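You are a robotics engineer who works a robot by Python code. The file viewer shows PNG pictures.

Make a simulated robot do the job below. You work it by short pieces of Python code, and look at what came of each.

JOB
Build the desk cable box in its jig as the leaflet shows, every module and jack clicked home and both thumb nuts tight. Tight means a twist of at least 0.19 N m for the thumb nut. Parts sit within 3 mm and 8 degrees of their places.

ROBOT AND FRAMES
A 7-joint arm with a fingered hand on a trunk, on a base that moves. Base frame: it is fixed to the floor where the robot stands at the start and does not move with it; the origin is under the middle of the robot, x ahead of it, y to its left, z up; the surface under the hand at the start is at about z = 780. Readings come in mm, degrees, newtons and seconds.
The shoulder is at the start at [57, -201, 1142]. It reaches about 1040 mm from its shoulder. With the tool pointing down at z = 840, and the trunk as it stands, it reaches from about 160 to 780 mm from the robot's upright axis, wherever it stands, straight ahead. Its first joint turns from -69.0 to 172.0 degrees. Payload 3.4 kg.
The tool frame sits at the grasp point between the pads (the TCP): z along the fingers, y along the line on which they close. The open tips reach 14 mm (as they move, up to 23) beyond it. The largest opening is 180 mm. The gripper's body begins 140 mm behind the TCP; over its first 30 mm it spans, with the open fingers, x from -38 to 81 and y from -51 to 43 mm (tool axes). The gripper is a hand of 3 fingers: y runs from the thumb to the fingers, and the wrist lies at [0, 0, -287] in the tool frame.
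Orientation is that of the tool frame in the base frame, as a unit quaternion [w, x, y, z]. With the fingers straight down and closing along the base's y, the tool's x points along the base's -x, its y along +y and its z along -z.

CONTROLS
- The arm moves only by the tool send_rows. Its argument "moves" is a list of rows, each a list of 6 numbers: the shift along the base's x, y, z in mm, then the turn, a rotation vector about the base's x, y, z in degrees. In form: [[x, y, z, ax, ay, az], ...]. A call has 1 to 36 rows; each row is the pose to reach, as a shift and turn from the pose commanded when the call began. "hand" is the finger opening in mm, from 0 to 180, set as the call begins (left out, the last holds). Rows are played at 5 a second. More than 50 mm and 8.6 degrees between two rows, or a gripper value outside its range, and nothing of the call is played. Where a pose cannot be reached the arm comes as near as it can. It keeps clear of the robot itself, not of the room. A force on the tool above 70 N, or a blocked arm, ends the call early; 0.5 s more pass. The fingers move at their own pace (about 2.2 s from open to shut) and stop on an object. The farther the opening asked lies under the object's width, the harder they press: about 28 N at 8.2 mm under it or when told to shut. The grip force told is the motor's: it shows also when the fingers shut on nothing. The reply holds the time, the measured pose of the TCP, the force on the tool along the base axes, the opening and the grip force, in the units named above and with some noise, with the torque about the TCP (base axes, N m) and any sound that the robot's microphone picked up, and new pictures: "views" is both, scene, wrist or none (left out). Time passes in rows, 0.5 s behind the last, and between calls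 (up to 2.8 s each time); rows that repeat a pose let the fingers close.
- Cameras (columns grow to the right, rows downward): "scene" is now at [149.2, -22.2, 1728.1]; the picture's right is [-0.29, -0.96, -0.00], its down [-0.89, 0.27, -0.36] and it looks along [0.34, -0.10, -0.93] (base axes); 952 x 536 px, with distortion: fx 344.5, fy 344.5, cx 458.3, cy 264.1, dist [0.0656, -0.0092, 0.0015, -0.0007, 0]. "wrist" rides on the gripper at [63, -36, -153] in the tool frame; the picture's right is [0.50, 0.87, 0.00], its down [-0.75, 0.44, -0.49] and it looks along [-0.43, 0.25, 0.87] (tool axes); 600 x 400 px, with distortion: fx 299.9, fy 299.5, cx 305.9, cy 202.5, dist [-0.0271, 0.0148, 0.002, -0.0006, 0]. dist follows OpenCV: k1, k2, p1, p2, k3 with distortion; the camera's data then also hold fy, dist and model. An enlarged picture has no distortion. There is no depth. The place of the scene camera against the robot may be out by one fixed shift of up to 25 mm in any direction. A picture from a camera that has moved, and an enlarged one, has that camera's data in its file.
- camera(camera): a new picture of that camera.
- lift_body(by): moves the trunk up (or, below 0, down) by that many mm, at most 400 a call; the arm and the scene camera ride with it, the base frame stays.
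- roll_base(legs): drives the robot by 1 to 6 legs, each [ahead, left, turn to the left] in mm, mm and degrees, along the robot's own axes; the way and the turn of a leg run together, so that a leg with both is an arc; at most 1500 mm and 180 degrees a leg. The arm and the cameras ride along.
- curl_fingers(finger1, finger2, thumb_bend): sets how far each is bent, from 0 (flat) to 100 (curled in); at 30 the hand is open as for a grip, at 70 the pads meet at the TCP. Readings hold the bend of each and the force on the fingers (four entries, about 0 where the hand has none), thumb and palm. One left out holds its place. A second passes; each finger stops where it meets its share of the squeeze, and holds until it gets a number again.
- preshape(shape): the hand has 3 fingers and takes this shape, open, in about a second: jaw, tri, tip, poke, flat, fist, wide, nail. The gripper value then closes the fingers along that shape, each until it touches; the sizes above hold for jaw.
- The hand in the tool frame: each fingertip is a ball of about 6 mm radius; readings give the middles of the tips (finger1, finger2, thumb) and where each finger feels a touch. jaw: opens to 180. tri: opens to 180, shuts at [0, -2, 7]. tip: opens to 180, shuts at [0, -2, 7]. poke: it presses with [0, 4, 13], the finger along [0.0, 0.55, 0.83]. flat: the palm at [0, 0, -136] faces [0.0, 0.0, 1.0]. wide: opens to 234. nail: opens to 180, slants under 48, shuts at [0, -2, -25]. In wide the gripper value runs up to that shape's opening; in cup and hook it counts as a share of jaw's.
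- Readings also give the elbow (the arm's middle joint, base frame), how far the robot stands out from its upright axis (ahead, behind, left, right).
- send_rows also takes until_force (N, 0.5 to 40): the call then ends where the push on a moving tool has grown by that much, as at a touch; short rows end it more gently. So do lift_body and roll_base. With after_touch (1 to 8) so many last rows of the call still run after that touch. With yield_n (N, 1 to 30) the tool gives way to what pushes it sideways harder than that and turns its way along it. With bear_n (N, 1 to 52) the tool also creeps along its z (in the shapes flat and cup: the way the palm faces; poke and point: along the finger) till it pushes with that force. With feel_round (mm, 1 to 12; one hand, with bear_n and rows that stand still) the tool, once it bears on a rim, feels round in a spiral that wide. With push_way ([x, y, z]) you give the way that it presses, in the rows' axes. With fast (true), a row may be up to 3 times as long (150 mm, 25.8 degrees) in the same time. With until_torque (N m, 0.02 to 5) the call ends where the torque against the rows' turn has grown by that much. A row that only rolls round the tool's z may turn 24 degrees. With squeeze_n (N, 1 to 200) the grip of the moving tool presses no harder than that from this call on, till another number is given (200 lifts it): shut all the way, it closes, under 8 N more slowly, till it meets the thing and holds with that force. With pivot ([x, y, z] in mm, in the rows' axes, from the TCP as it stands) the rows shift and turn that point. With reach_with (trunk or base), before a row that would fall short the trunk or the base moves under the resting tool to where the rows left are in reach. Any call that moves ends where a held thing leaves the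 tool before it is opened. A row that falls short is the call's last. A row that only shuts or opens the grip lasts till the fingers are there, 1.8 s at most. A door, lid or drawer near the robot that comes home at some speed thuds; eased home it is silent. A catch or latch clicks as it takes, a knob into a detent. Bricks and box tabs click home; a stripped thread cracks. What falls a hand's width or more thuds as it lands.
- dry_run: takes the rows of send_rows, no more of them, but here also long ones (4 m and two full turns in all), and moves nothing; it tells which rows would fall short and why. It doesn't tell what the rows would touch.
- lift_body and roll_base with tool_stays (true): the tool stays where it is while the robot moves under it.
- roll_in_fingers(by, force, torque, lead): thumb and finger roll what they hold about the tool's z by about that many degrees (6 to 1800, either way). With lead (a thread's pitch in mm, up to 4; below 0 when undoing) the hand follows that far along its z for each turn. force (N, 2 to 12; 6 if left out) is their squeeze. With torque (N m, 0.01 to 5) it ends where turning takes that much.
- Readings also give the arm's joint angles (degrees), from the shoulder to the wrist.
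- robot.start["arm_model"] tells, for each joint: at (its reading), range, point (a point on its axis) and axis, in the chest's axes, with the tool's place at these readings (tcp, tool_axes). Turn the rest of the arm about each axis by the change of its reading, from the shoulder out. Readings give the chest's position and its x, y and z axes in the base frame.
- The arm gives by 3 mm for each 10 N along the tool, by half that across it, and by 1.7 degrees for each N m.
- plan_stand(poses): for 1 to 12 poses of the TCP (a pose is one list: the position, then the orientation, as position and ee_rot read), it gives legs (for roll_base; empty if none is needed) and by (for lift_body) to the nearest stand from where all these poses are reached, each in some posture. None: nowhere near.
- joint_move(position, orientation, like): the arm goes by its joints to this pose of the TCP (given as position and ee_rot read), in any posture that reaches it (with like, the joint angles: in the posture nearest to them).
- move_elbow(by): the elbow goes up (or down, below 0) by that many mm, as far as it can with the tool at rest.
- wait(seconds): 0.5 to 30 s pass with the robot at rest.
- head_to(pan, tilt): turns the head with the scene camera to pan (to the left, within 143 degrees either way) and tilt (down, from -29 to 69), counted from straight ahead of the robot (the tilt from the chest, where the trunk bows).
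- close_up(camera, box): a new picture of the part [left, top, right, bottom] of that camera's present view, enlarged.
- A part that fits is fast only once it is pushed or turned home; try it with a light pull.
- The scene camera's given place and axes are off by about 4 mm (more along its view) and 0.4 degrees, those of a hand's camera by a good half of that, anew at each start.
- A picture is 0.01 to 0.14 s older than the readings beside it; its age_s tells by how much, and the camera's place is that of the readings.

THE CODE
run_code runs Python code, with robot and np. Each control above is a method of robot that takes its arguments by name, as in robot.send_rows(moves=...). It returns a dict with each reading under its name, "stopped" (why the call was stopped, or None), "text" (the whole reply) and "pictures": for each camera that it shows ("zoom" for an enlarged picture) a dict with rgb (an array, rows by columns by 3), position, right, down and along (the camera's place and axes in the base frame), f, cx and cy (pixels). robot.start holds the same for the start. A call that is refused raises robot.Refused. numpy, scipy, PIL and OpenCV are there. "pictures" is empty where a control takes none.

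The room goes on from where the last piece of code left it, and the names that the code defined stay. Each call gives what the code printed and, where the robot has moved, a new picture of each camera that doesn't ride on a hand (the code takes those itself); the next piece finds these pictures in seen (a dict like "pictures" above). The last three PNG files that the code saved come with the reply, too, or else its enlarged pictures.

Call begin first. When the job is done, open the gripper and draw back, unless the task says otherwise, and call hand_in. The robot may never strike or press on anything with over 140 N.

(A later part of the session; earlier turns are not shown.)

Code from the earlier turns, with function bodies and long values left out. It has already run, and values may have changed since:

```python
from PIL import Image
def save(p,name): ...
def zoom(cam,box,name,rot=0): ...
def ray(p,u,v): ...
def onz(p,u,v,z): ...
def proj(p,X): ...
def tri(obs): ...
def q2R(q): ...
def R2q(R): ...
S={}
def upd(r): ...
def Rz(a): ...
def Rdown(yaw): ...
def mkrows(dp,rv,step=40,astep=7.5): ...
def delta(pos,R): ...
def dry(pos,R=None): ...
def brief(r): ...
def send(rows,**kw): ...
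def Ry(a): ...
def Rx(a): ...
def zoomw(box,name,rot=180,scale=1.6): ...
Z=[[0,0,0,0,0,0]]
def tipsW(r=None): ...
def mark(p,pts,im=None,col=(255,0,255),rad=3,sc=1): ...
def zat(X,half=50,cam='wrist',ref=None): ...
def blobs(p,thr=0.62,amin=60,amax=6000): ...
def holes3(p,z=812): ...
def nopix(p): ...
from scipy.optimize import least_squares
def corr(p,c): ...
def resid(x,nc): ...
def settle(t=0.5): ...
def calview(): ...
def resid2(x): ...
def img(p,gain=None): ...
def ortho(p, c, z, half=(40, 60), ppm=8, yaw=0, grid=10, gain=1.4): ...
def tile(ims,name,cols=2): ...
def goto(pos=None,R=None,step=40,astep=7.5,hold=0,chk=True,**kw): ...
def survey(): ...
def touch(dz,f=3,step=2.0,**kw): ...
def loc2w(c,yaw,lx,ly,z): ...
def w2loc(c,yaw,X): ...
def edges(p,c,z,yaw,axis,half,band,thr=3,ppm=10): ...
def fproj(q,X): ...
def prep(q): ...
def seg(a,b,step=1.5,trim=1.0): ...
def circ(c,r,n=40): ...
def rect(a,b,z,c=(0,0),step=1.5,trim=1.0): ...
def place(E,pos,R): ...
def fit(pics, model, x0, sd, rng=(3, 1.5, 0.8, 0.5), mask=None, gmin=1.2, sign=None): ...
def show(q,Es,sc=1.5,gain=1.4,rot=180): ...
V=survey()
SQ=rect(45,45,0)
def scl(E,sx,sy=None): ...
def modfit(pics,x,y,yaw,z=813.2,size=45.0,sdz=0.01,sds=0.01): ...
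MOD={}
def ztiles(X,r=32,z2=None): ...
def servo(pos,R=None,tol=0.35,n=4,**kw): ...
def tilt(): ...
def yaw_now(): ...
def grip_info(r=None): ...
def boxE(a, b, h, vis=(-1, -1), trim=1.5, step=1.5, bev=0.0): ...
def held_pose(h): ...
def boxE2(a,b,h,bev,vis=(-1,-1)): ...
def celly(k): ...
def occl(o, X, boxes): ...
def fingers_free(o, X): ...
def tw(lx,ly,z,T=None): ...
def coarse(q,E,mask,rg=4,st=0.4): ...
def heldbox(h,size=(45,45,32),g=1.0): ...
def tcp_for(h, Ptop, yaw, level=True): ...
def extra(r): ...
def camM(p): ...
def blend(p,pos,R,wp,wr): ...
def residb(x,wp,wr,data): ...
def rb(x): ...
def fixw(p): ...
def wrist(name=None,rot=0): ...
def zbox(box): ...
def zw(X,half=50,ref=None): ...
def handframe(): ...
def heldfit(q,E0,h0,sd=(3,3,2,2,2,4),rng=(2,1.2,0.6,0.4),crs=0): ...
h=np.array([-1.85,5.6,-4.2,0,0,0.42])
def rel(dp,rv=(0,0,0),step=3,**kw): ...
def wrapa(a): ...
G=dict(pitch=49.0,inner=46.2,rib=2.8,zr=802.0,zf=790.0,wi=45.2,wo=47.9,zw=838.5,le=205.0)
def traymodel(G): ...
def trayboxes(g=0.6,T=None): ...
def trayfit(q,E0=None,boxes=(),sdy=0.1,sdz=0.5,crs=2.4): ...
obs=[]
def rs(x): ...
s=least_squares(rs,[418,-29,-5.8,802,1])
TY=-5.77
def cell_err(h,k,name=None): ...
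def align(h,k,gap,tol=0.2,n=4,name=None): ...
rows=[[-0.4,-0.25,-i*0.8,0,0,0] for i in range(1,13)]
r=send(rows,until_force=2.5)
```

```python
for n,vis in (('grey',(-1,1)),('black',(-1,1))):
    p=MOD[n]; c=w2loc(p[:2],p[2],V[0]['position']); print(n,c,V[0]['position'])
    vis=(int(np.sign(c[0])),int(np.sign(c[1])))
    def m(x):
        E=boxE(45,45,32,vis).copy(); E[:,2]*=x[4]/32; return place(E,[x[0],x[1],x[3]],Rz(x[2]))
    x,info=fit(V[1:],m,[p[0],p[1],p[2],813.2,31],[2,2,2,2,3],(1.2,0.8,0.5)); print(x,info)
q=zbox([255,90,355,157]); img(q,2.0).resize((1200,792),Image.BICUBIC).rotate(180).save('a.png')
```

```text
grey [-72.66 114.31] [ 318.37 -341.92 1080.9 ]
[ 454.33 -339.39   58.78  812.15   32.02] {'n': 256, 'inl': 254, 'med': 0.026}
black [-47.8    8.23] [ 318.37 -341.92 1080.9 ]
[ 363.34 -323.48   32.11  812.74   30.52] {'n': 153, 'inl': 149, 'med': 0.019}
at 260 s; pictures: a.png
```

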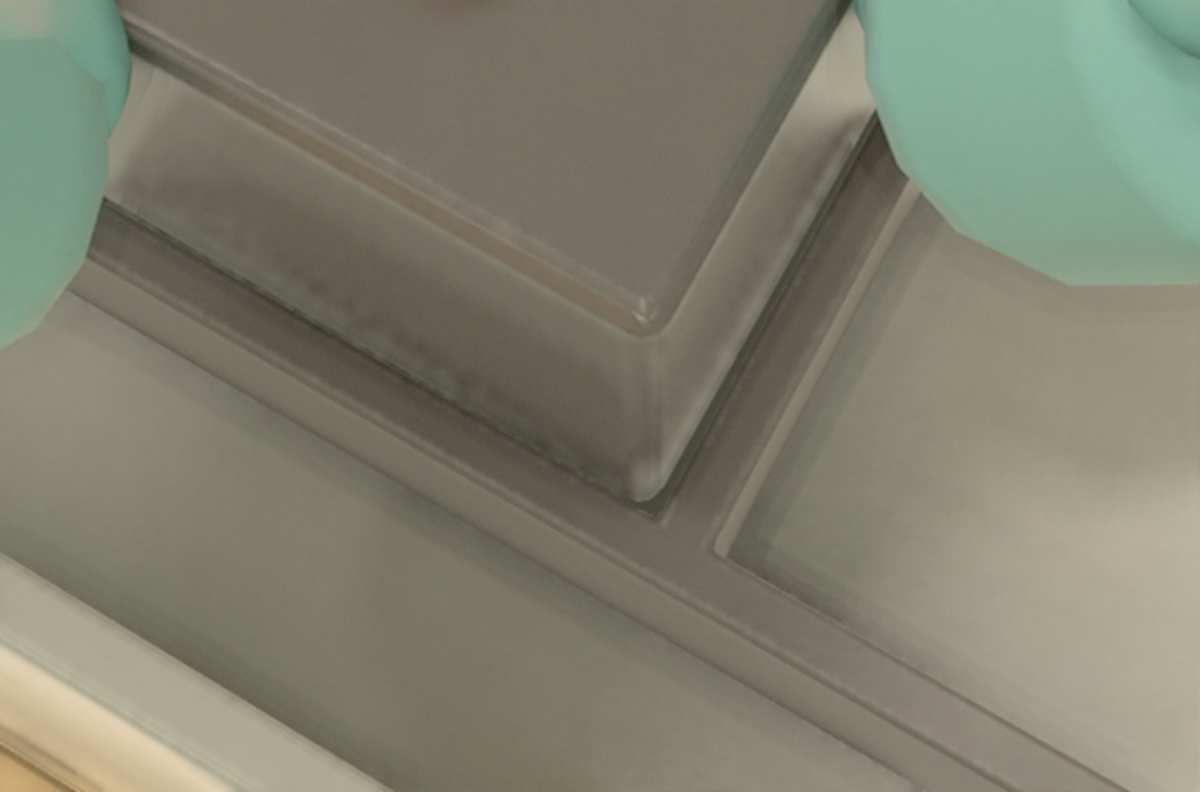

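```python
rows=[[0.7,0,0,0,0,0]]*2+[[0.7,0,-i*0.7,0,0,0] for i in range(1,13)]
r=send(rows,until_force=3); extra(r); print(brief(r)); print(grip_info())
cell_err(h,1); print(grip_info(),S['r']['torque'])
q=zbox([230,80,390,187]); img(q,2.0).resize((1200,792),Image.BICUBIC).rotate(180).save('a.png')
```

```text
! stopped in row 4: the force on the tool changed by as much as was asked; the commanded pose now lies on the row's line, as far along as the tool got
t=261.7 pos=[431.8  87.9 836. ] F=[-1.6, -1.0, 0.6] T=[-0.05, 0.05, 0.03] w=40.9 g=10.2 stop=stopped in row 4: the force on the tool changed by as much as was asked; the commanded pose now lies on the row's line, as far along as the tool got
w=40.9 g=10.2 ff=[10.8, 10.5, 0.0, 0.0] tips=[[27.2, 17.0, 6.5], [-23.6, 15.3, 6.8], [0.8, -20.6, 7.6]] touch=[[24.2, 17.0, 6.6], [-21.8, 15.5, 7.2], [0.3, -16.3, 7.4]] F=[-1.6, -1.0, 0.6]
err [ 0.14 -0.09] dyaw -0.12 tilt [-0.05 -0.2 ] gap -1.8 tray [417.88 -28.16  -5.72   0.15] 308 323
w=40.9 g=9.8 ff=[10.9, 10.5, 0.0, 0.1] tips=[[27.2, 17.0, 6.5], [-23.6, 15.3, 6.8], [0.8, -20.6, 7.6]] touch=[[23.3, 17.5, 6.7], [-21.5, 15.3, 6.9], [-0.3, -16.1, 7.1]] F=[-1.59, -0.34, 0.42] [-0.01, 0.06, 0.0]
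at 262 s; pictures: scene, a.png
```

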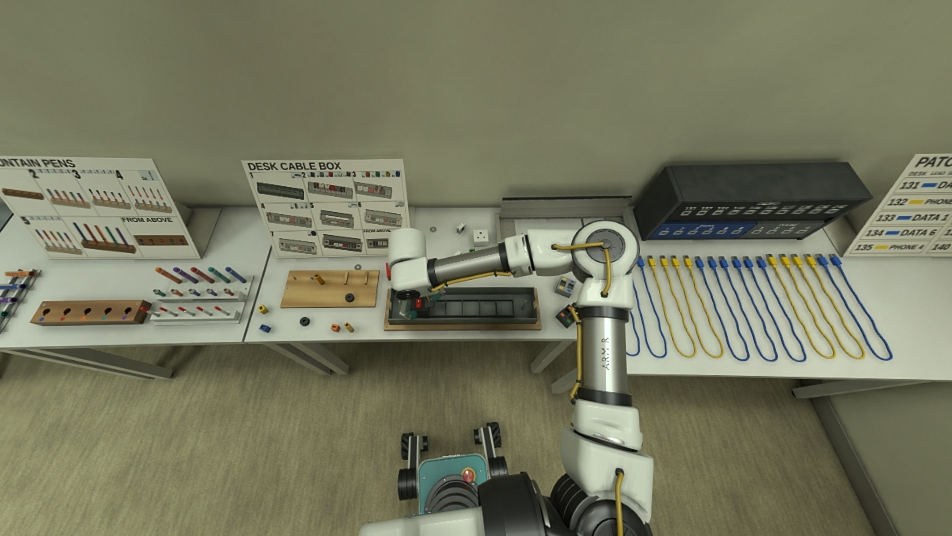

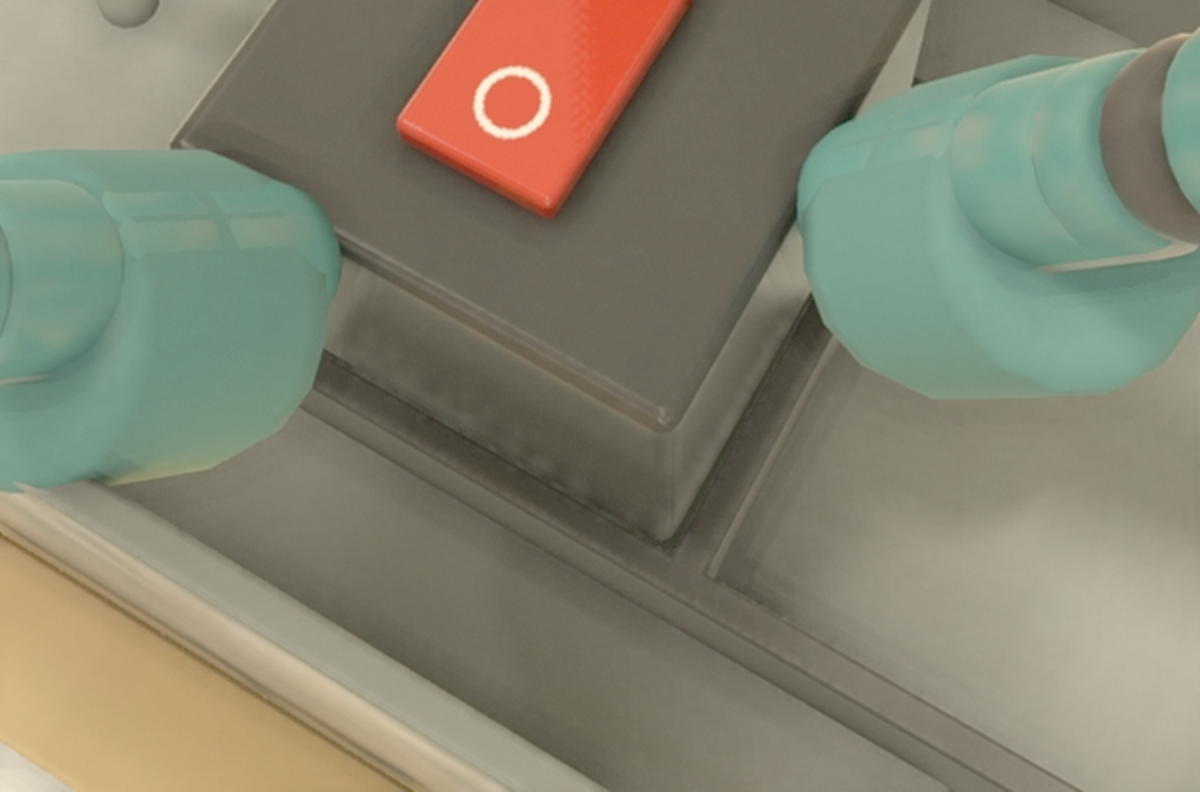

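```python
def mf(t=0.8):
    r=settle(t); return np.array(r['mean force']),np.array(r['torque'])
cur=np.zeros(3)
for tgt in ([-0.7,0,0.3],[-2.2,0,0.3],[-0.7,0,0.3],[-0.7,1.5,0.3],[-0.7,-1.5,0.3],[-0.7,0,0.3]):
    d=np.array(tgt)-cur; cur=np.array(tgt,float); rel(d,step=0.7); f,t_=mf(); print(tgt,f,t_,S['r']['finger forces'],S['p'])
cell_err(h,1)
q=zbox([230,80,390,187]); img(q,2.0).resize((1200,792),Image.BICUBIC).rotate(180).save('a.png')
```

```text
[-0.7, 0, 0.3] [-1.23 -0.88  0.14] [-0.01  0.08  0.02] [10.9, 10.5, 0.1, 0.0, 3.3, 0.1] [431.8  87.9 836. ]
[-2.2, 0, 0.3] [ 2.18 -0.18  2.11] [ 0.02 -0.03  0.03] [10.2, 11.9, 0.0, 0.0, 3.2, 0.0] [432.2  87.1 836.2]
[-0.7, 0, 0.3] [ 1.61 -0.6   2.57] [-0.01 -0.03  0.04] [10.2, 11.7, 0.1, 0.0, 3.4, 0.1] [431.6  87.8 835. ]
[-0.7, 1.5, 0.3] [ 0.58 -1.94  1.13] [-0.08 -0.03 -0.02] [10.1, 11.0, 0.0, 0.1, 3.9, 0.1] [430.1  89.8 834.4]
[-0.7, -1.5, 0.3] [0.74 0.96 0.25] [ 0.   -0.02 -0.01] [10.4, 11.0, 0.0, 0.0, 2.7, 0.0] [431.1  87.  835.9]
[-0.7, 0, 0.3] [-0.22  0.33  0.66] [0.   0.03 0.01] [10.4, 10.7, 0.0, 0.0, 3.3, 0.0] [431.6  87.3 835.7]
err [0.7 0.2] dyaw -0.09 tilt [-0.11 -0.13] gap -2.1 tray [418.85 -28.81  -5.7    0.54] 297 309
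at 273 s; pictures: scene, a.png
```

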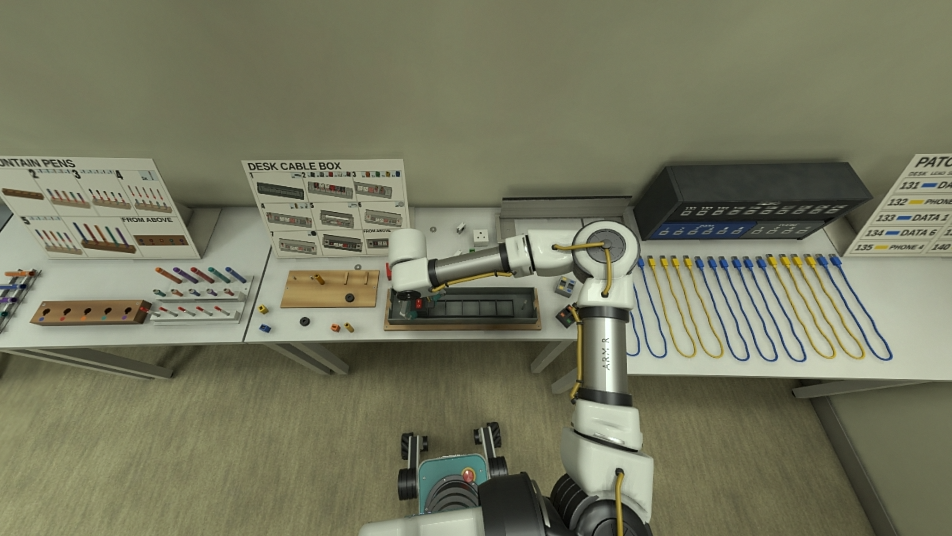

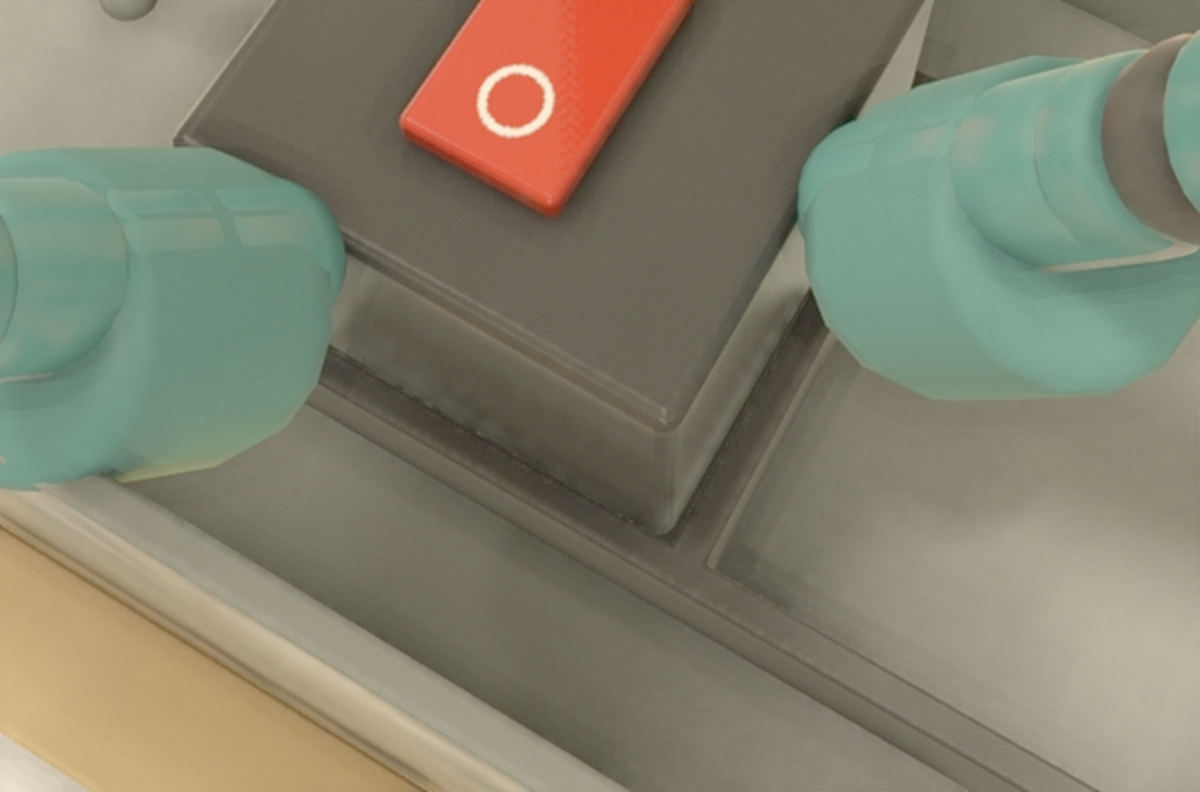

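```python
rel([0,0,3.5],step=1); rel([0.7,0.1,0]); 
e,dy,tl,z=cell_err(h,1); print(mf())
q=zbox([230,80,390,187]); a_=img(q,2.0).resize((900,594),Image.BICUBIC).rotate(180)
rows=[[e[0]*0.7,e[1]*0.7,0,0,0,0]]*2+[[e[0]*0.7,e[1]*0.7,-i*0.6,0,0,0] for i in range(1,18)]
r=send(rows,until_force=3); extra(r); print(brief(r)); print(grip_info())
cell_err(h,1); print(grip_info(),S['r']['torque'])
q=zbox([230,80,390,187]); tile([a_,img(q,2.0).resize((900,594),Image.BICUBIC).rotate(180)],'a.png')
```

```text
err [-0.01 -0.32] dyaw -0.18 tilt [-0.11 -0.16] gap 0.3 tray [419.12 -28.37  -5.71   0.1 ] 318 330
(array([-1.75,  0.41, -0.18]), array([-0.04,  0.05,  0.04]))
  ! stopped in row 11: the force on the tool changed by as much as was asked; the commanded pose now lies on the row's line, as far along as the tool got
t=279.3 pos=[431.   87.7 834.4] F=[-1.0, -0.2, 0.5] T=[0.03, 0.08, 0.02] w=41.2 g=10.1 stop=stopped in row 11: the force on the tool changed by as much as was asked; the commanded pose now lies on the row's line, as far along as the tool got
w=41.2 g=10.1 ff=[10.8, 10.3, 0.0, 0.0] tips=[[27.2, 17.0, 6.5], [-25.5, 15.4, 7.6], [0.8, -20.6, 7.6]] touch=[[23.8, 16.6, 7.4], [-20.7, 15.5, 7.2], [0.2, -15.2, 7.0]] F=[-1.0, -0.2, 0.5]
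err [0.41 0.13] dyaw -0.13 tilt [-0.16 -0.12] gap -2.0 tray [418.15 -28.37  -5.73  -0.73] 299 310
w=41.2 g=10.1 ff=[10.7, 10.3, 0.0, 0.0] tips=[[27.2, 17.0, 6.5], [-25.5, 15.4, 7.6], [0.8, -20.6, 7.6]] touch=[[23.6, 17.0, 7.4], [-20.2, 15.0, 7.0], [0.1, -15.5, 6.6]] F=[-0.86, -0.08, 0.47] [0.01, 0.05, 0.03]
at 280 s; pictures: scene, a.png
```

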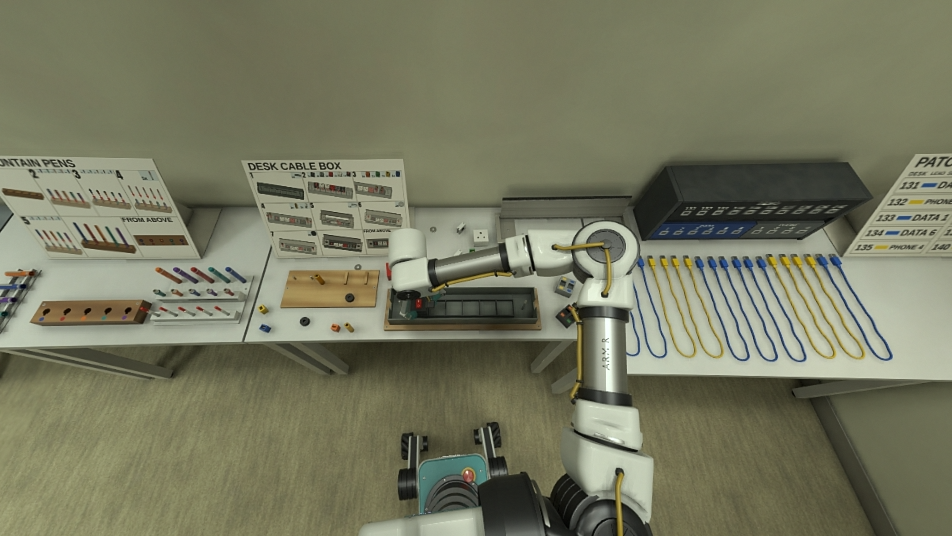

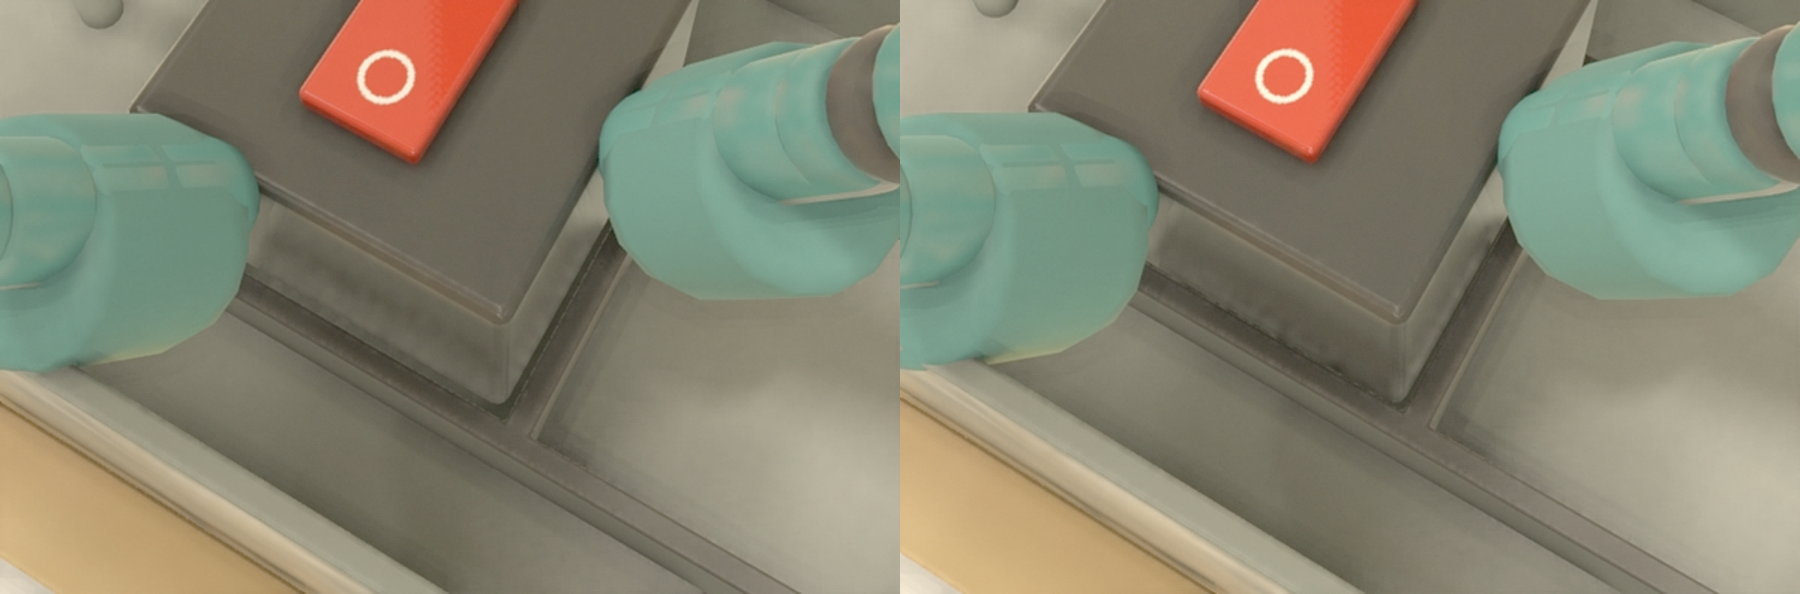

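```python
for i in range(4):
    r=rel([-0.1,0,-0.8],step=0.4,until_force=6); f,t_=mf(); e=cell_err(h,1); print(f,t_,grip_info())
    if f[2]>6: break
q=zbox([230,80,390,187]); img(q,2.0).resize((1200,792),Image.BICUBIC).rotate(180).save('a.png')
```

```text
err [ 0.55 -0.05] dyaw -0.13 tilt [-0.17 -0.1 ] gap -2.3 tray [418.16 -28.34  -5.74  -0.77] 299 315
[-0.62 -0.29  2.21] [ 0.   -0.02  0.  ] w=41.0 g=9.8 ff=[10.7, 10.5, 0.0, 0.2] tips=[[27.2, 17.0, 6.5], [-25.5, 15.4, 7.6], [0.8, -20.6, 7.6]] touch=[[24.4, 17.1, 6.5], [-21.4, 14.8, 6.7], [-0.6, -17.3, 6.9]] F=[-0.79, -0.49, 2.09]
err [ 0.54 -0.3 ] dyaw -0.10 tilt [-0.09 -0.09] gap -3.0 tray [418.97 -28.17  -5.73   0.06] 308 318
[-0.41 -0.53  3.92] [-0.01 -0.03 -0.02] w=41.0 g=10.9 ff=[10.7, 10.6, 0.0, 0.1] tips=[[27.2, 17.0, 6.5], [-25.5, 15.4, 7.6], [0.8, -20.6, 7.6]] touch=[[23.3, 16.7, 6.4], [-20.8, 14.8, 7.0], [0.2, -17.2, 7.0]] F=[0.08, -0.78, 3.75]
err [ 0.55 -0.42] dyaw -0.11 tilt [-0.08 -0.08] gap -3.3 tray [418.94 -28.19  -5.75   0.02] 315 330
[-0.34 -0.72  4.19] [-0.01  0.03  0.  ] w=41.0 g=9.7 ff=[10.7, 10.6, 0.0, 0.0] tips=[[27.2, 17.0, 6.5], [-25.5, 15.4, 7.6], [0.8, -20.6, 7.6]] touch=[[24.7, 17.5, 6.5], [-20.7, 14.7, 6.7], [0.3, -16.7, 6.6]] F=[-0.52, -0.67, 4.38]
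err [ 0.58 -0.12] dyaw -0.13 tilt [-0.21 -0.02] gap -3.6 tray [418.93 -28.48  -5.72   0.26] 310 323
[-0.19  0.03  4.33] [ 0.07  0.02 -0.02] w=41.0 g=9.7 ff=[10.7, 10.8, 0.0, 0.0] tips=[[27.2, 17.0, 6.5], [-25.5, 15.4, 7.6], [0.6, -21.2, 5.9]] touch=[[24.4, 16.5, 6.8], [-21.1, 15.3, 6.1], [0.4, -16.3, 7.3]] F=[-0.22, -0.05, 4.51]
at 289 s; pictures: scene, a.png
```

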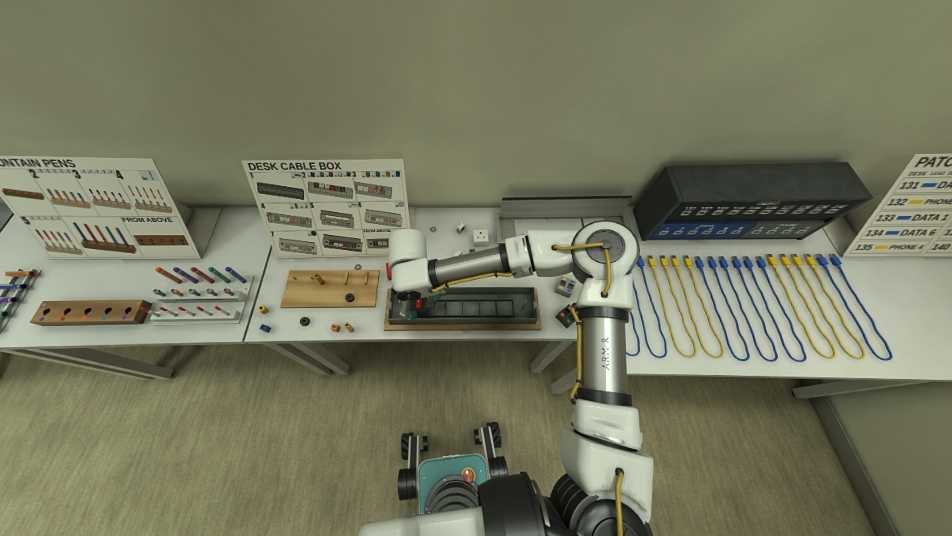

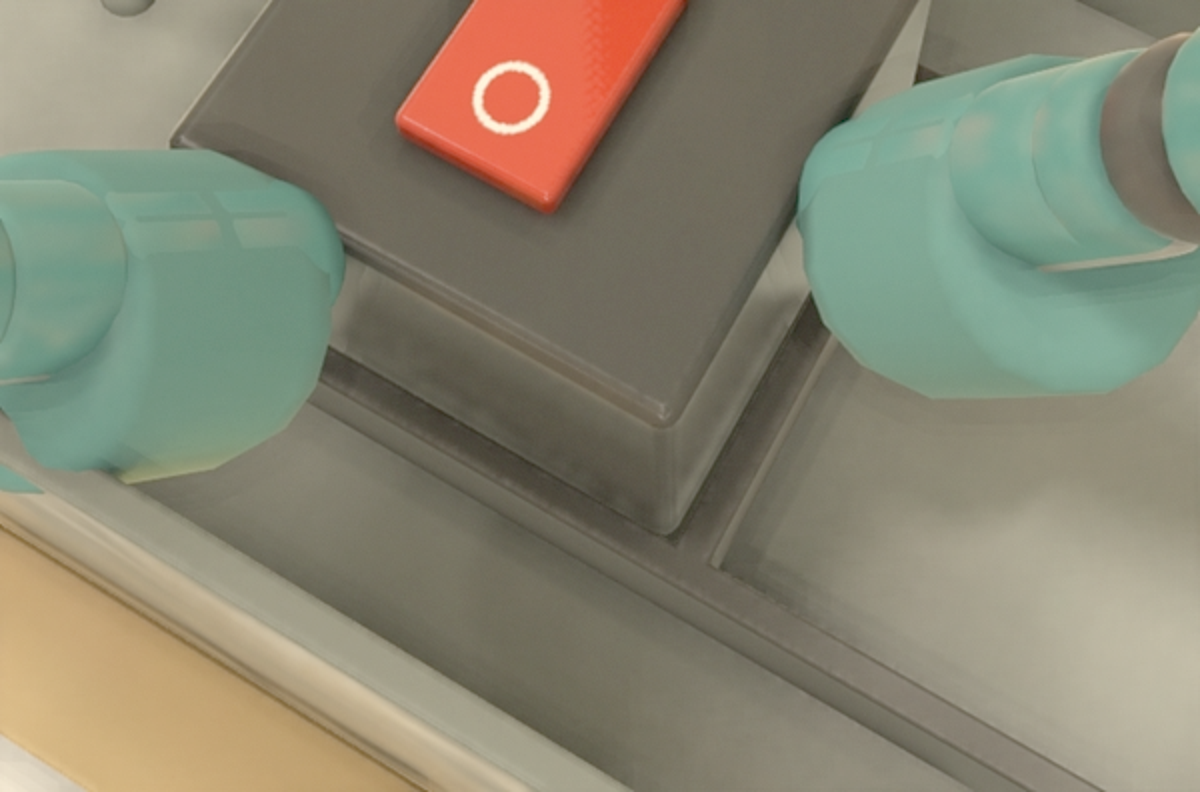

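```python
rel([0,0,1.8],step=0.6); print(mf())
r=send(Z*6,hand=54); extra(r); print(grip_info())
r=send([[0,0,i*1.5,0,0,0] for i in range(1,9)],hand=62); extra(r); print(grip_info())
rel([0,0,25],step=8); send(Z*3,hand=120); settle(0.8)
def seated(k,name=None,ztop=821.3,size=45.0,q=None):
    q=q or zbox([150,30,450,230])
    t,info,Et=trayfit(q,boxes=[(tw(0,celly(k),ztop-16),Rz(TY),(24,24,19))],sdy=0.3,sdz=2)
    c=tw(0,celly(k),0,t); best=None
    for z0 in np.arange(ztop-3,ztop+12,1.0):
        m=lambda x: place(scl(SQ,size/45),[c[0]+x[1],c[1]+x[2],x[0]+t[3]],Rz(t[2]))
        x,inf=fit(q,m,[z0,0,0],[3,0.02,0.02],(0.6,0.4),mask=lambda q,X: fingers_free(q['position'],X))
        if best is None or inf['inl']>best[1]['inl']: best=(x,inf,m(x))
    print('cell',k,'top z %.1f'%best[0][0],best[0][1:],best[1],'tray',t,info['inl'])
    if name: show(q,[Et,best[2]],2,1.6).save(name)
    return best[0][0]
seated(1,'a.png',ztop=825,size=44)
q=zbox([230,60,390,167]); img(q,2.0).resize((1200,792),Image.BICUBIC).rotate(180).save('b.png')
```

```text
(array([ 0.04, -0.37,  3.12]), array([ 0.02, -0.02, -0.02]))
w=55.5 g=0.0 ff=[2.3, 4.5, 0.0, 0.0] tips=[[31.8, 18.8, 7.0], [-28.9, 18.0, 7.4], [0.1, -33.4, 6.7]] touch=[[45.6, 23.6, -3.9], [-43.4, 23.0, -4.5], None] F=[-0.86, -0.33, 1.93]
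w=67.6 g=0.2 ff=[3.4, 5.2, 0.0, 0.0] tips=[[39.5, 21.1, 6.8], [-37.1, 18.9, 6.7], [-0.4, -36.7, 7.6]] touch=[[46.2, 21.0, 9.8], [-44.2, 19.1, 10.6], None] F=[-1.6, 0.6, 3.5]
cell 1 top z 829.7 [-0.46  0.43] {'n': 111, 'inl': 108, 'med': 0.039} tray [419.43 -27.74  -5.89  -0.11] 493
at 299 s; pictures: scene, a.png, b.png
```

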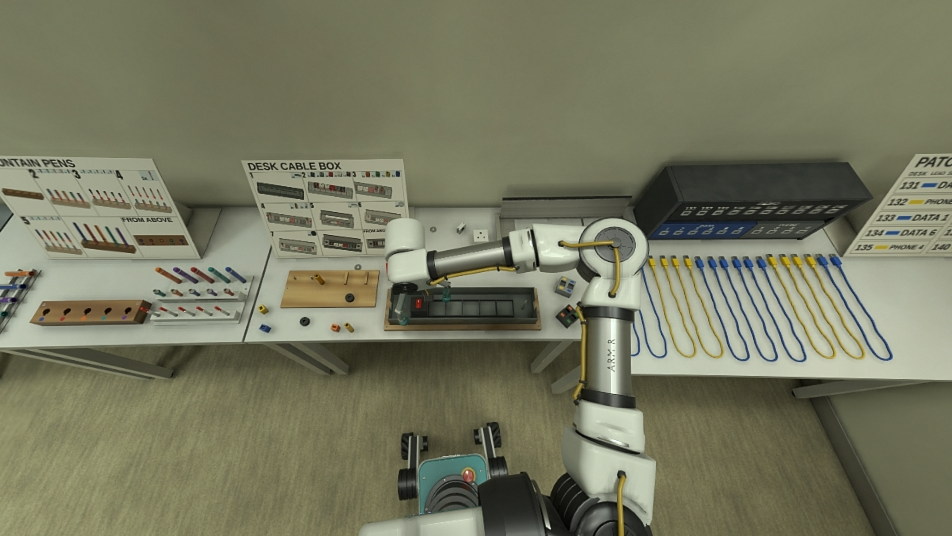

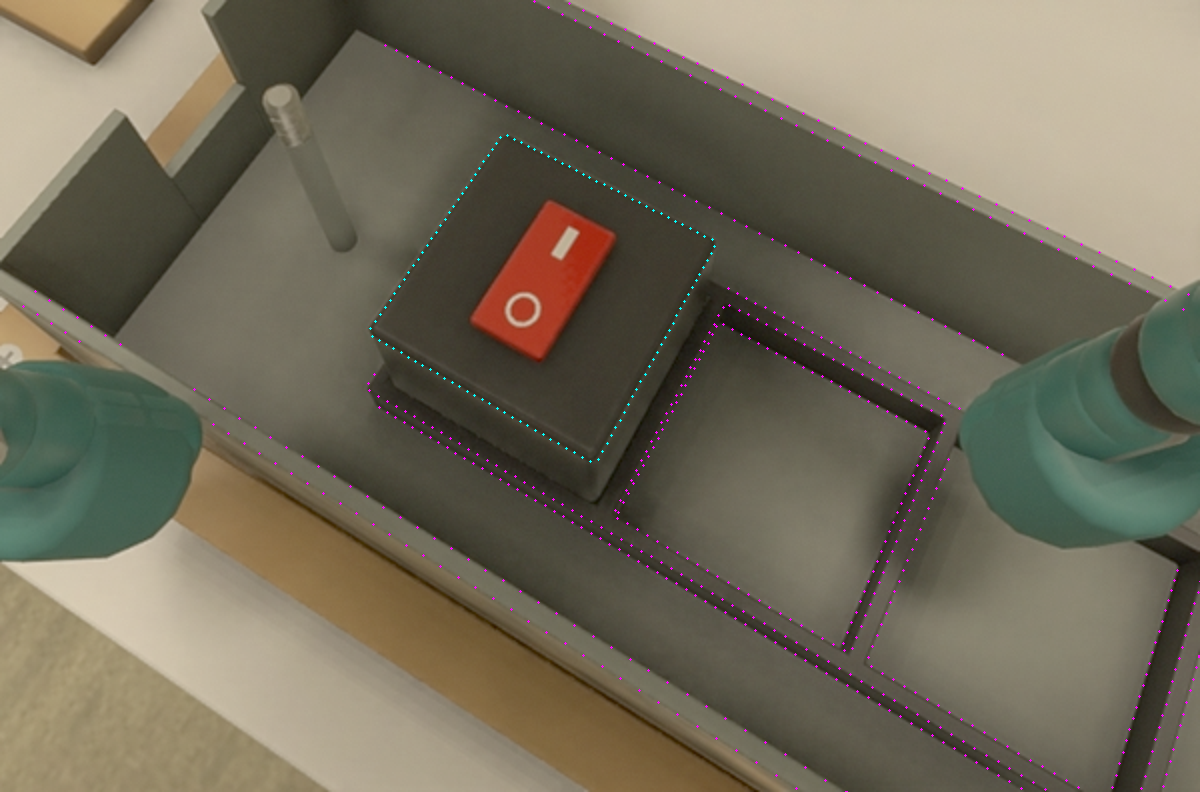

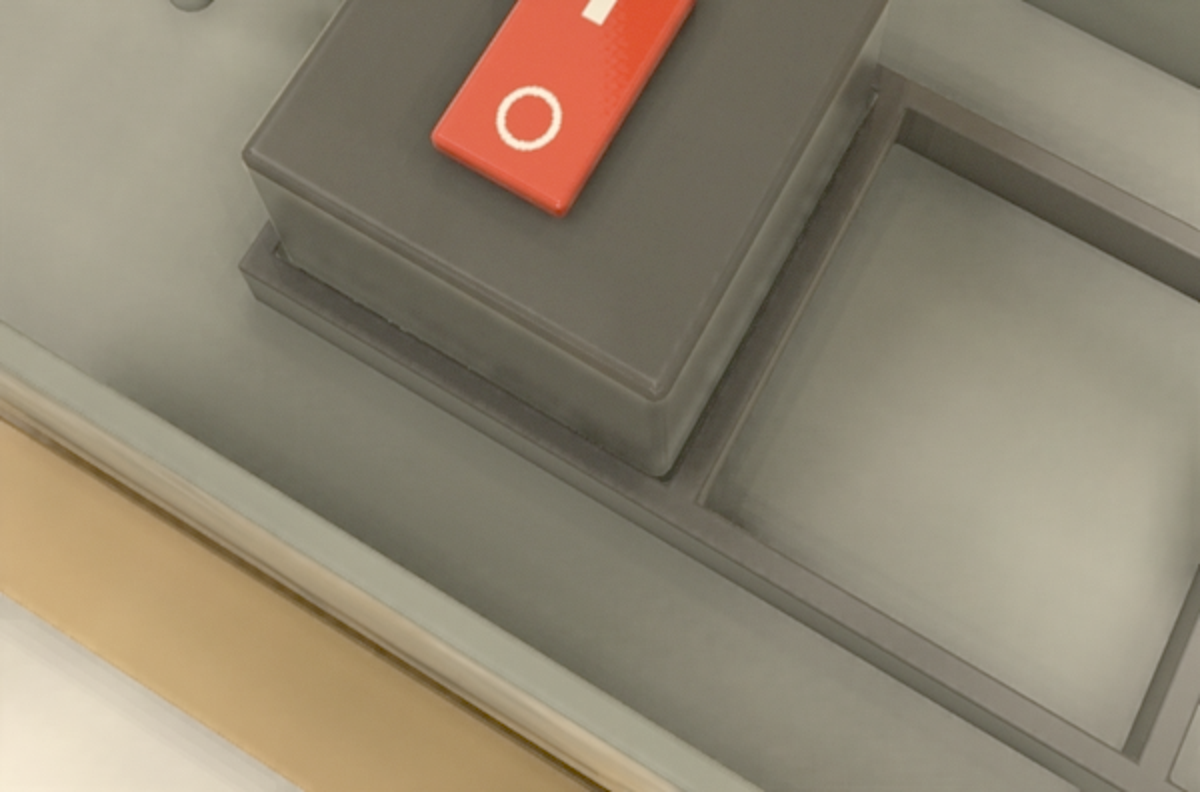

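```python
r=send(Z*4,hand=28,squeeze_n=200)
servo(tw(0,celly(1)+4,850),Rdown(TY),tol=0.9); print(grip_info())
r=touch(-12,3,1.0); print(brief(r)); print(grip_info())
wrist('a.png',180)
for i in range(8):
    r=rel([0,0,-2],step=0.5,until_force=12); f,t_=mf(0.5); print(S['p'],f,t_,S['r']['fingertips'])
    if f[2]>22 or 'click' in r['text']: print(r['text']); break
wrist('b.png',180);
```

```text
w=27.8 g=0.1 ff=[0.1, 0.0, 0.0, 0.0] tips=[[18.4, 10.0, 7.7], [-17.0, 9.4, 7.4], [-0.1, -19.9, 7.2]] touch=None F=[-0.62, 0.05, 0.1]
  ! stopped in row 10: the force on the tool changed by as much as was asked; the commanded pose now lies on the row's line, as far along as the tool got
t=309.1 pos=[431.6  99.4 843.2] F=[0.0, -0.2, 0.1] T=[-0.01, 0.03, 0.03] w=28.3 g=0.1 stop=stopped in row 10: the force on the tool changed by as much as was asked; the commanded pose now lies on the row's line, as far along as the tool got
w=28.3 g=0.1 ff=[0.0, 0.0, 0.0, 0.1] tips=[[18.4, 10.0, 7.7], [-17.0, 9.4, 7.4], [-0.1, -19.9, 7.2]] touch=None F=[0.0, -0.2, 0.1]
[430.   97.  842.6] [-0.16 -0.21  1.91] [-0.05 -0.03  0.02] [[18.4, 10.0, 7.7], [-17.0, 9.4, 7.4], [-0.1, -19.9, 7.2]]
[431.4  98.6 842. ] [-0.78 -0.77  4.75] [-0.09  0.04 -0.02] [[18.4, 10.0, 7.7], [-17.0, 9.4, 7.4], [0.3, -20.2, 7.2]]
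[431.2  98.1 840.9] [ 0.21 -1.2   6.24] [-0.04  0.05 -0.02] [[16.7, 10.7, 7.5], [-17.0, 9.4, 7.4], [0.0, -20.5, 6.9]]
[432.1  96.8 840.1] [-0.53 -0.99  9.  ] [-0.09 -0.03  0.02] [[17.8, 10.2, 7.1], [-18.9, 11.3, 6.7], [0.7, -20.2, 7.6]]
[432.4  97.5 839.9] [-0.34 -0.28 10.66] [-0.09  0.11 -0.02] [[17.8, 10.2, 7.1], [-19.0, 9.4, 6.6], [0.7, -20.2, 7.6]]
[432.4  97.7 838. ] [-0.54 -1.42 10.92] [-0.07  0.03  0.  ] [[17.8, 10.2, 7.1], [-16.8, 9.9, 7.4], [0.7, -20.2, 7.6]]
  ! heard: snap
[432.2  97.9 835.6] [-2.04 -0.76 12.21] [-0.09  0.    0.  ] [[16.8, 10.1, 6.8], [-16.8, 9.9, 7.4], [0.1, -21.1, 7.2]]
[432.1  97.6 835.4] [-2.17 -1.66 14.88] [-0.06  0.06 -0.02] [[16.8, 10.1, 6.8], [-16.8, 9.9, 7.4], [0.1, -20.2, 7.1]]
at 324 s; pictures: scene, a.png, b.png
```

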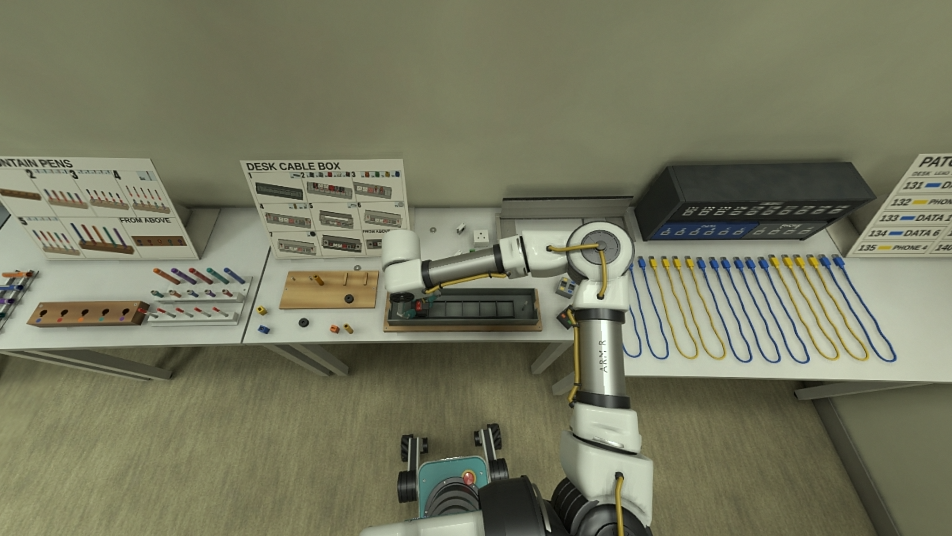

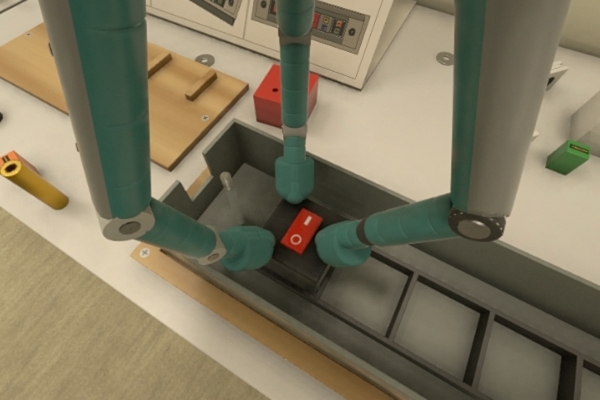

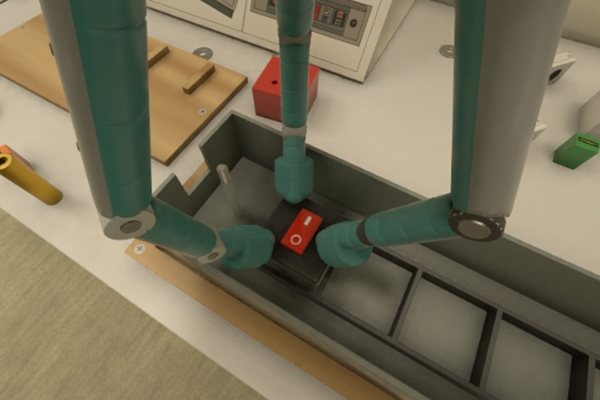

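```python
r=rel([0,0,-4],step=0.5,until_force=8); print(S['p'],mf())
rel([0,0,12],step=3); rel([0,0,35],step=10); send(Z*3,hand=120); settle(0.8)
DONE=[]
seated(1,'a.png',ztop=819,size=44)
DONE=[1]
```

```text
[431.2  97.4 833.6] (array([ 0.08, -1.62, 17.93]), array([-0.19,  0.03, -0.02]))
cell 1 top z 822.0 [ 0.  -0.2] {'n': 116, 'inl': 85, 'med': 0.091} tray [418.55 -29.16  -5.87  -0.53] 472
at 332 s; pictures: scene, a.png
```

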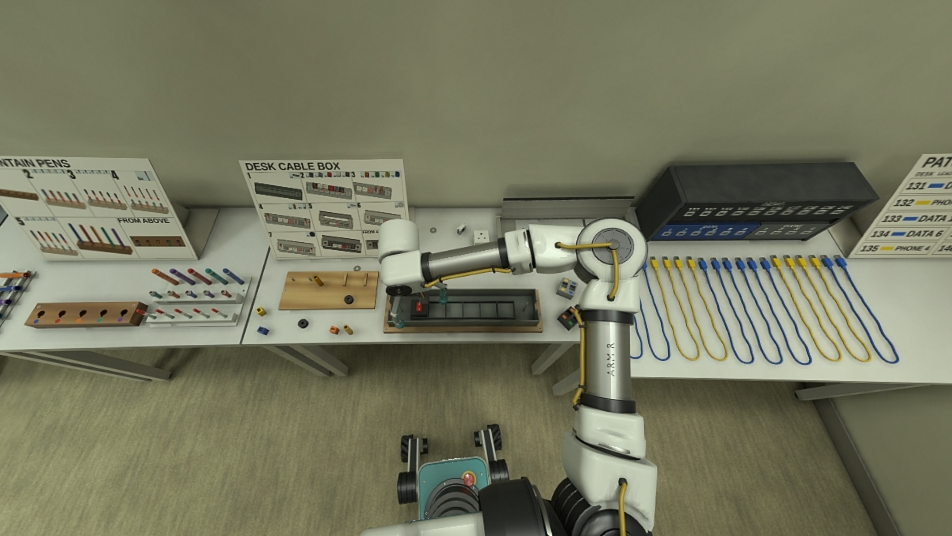

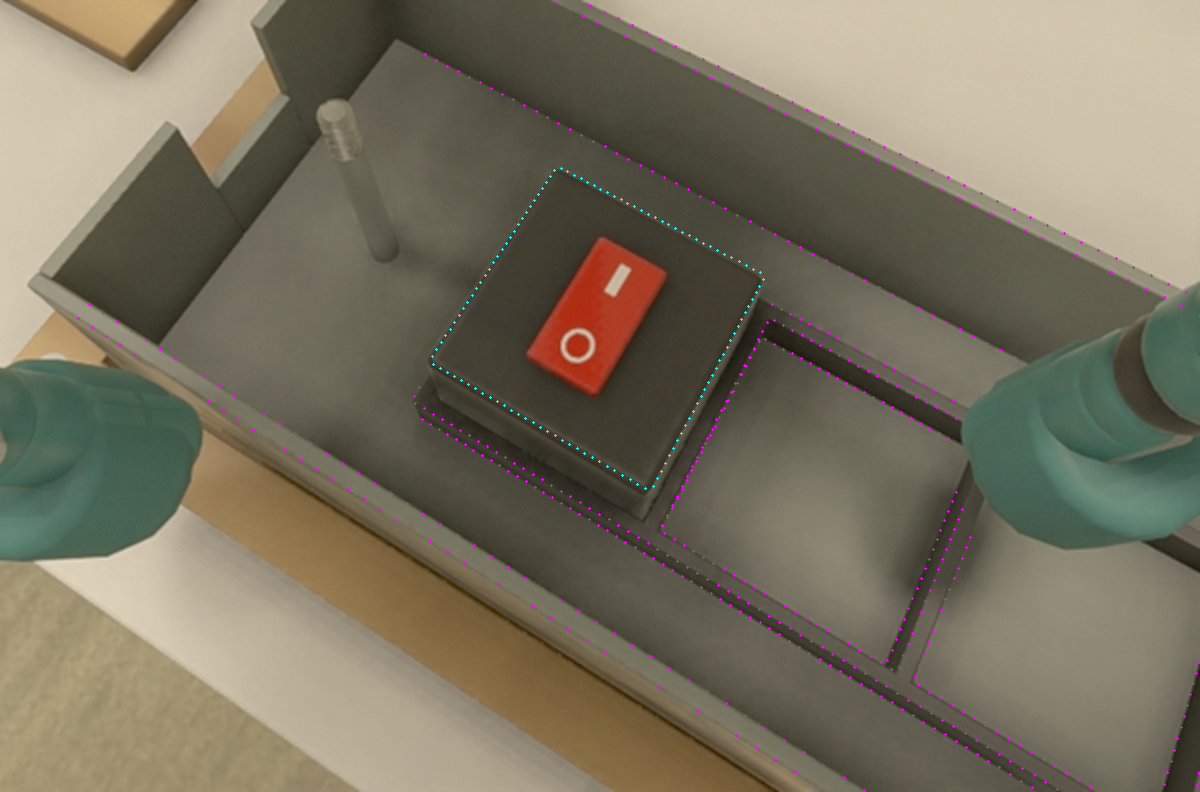

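```python
goto([S['p'][0],S['p'][1],930],hand=180); goto([560,-110,940],Rdown(-30)); V=survey()
ortho(V,[620,-100],807,(120,150),4.5,grid=20).save('a.png')
MOD['A']=modfit(V[1:],650,-114,-3.6)[0]; MOD['B']=modfit(V[1:],546,-211,67.3)[0]; print(MOD)
```

```text
{'sw': array([ 407.19, -423.04,  -33.93,  813.2 ,   44.49]), 'grey': array([ 453.79, -339.36,   58.64,  813.2 ,   44.89]), 'black': array([ 363.25, -323.54,   32.03,  813.2 ,   44.96]), 'A': array([ 648.21, -112.85,   -3.54,  813.2 ,   44.77]), 'B': array([ 546.68, -209.97,   67.52,  813.2 ,   44.8 ])}
at 337 s; pictures: scene, a.png
```

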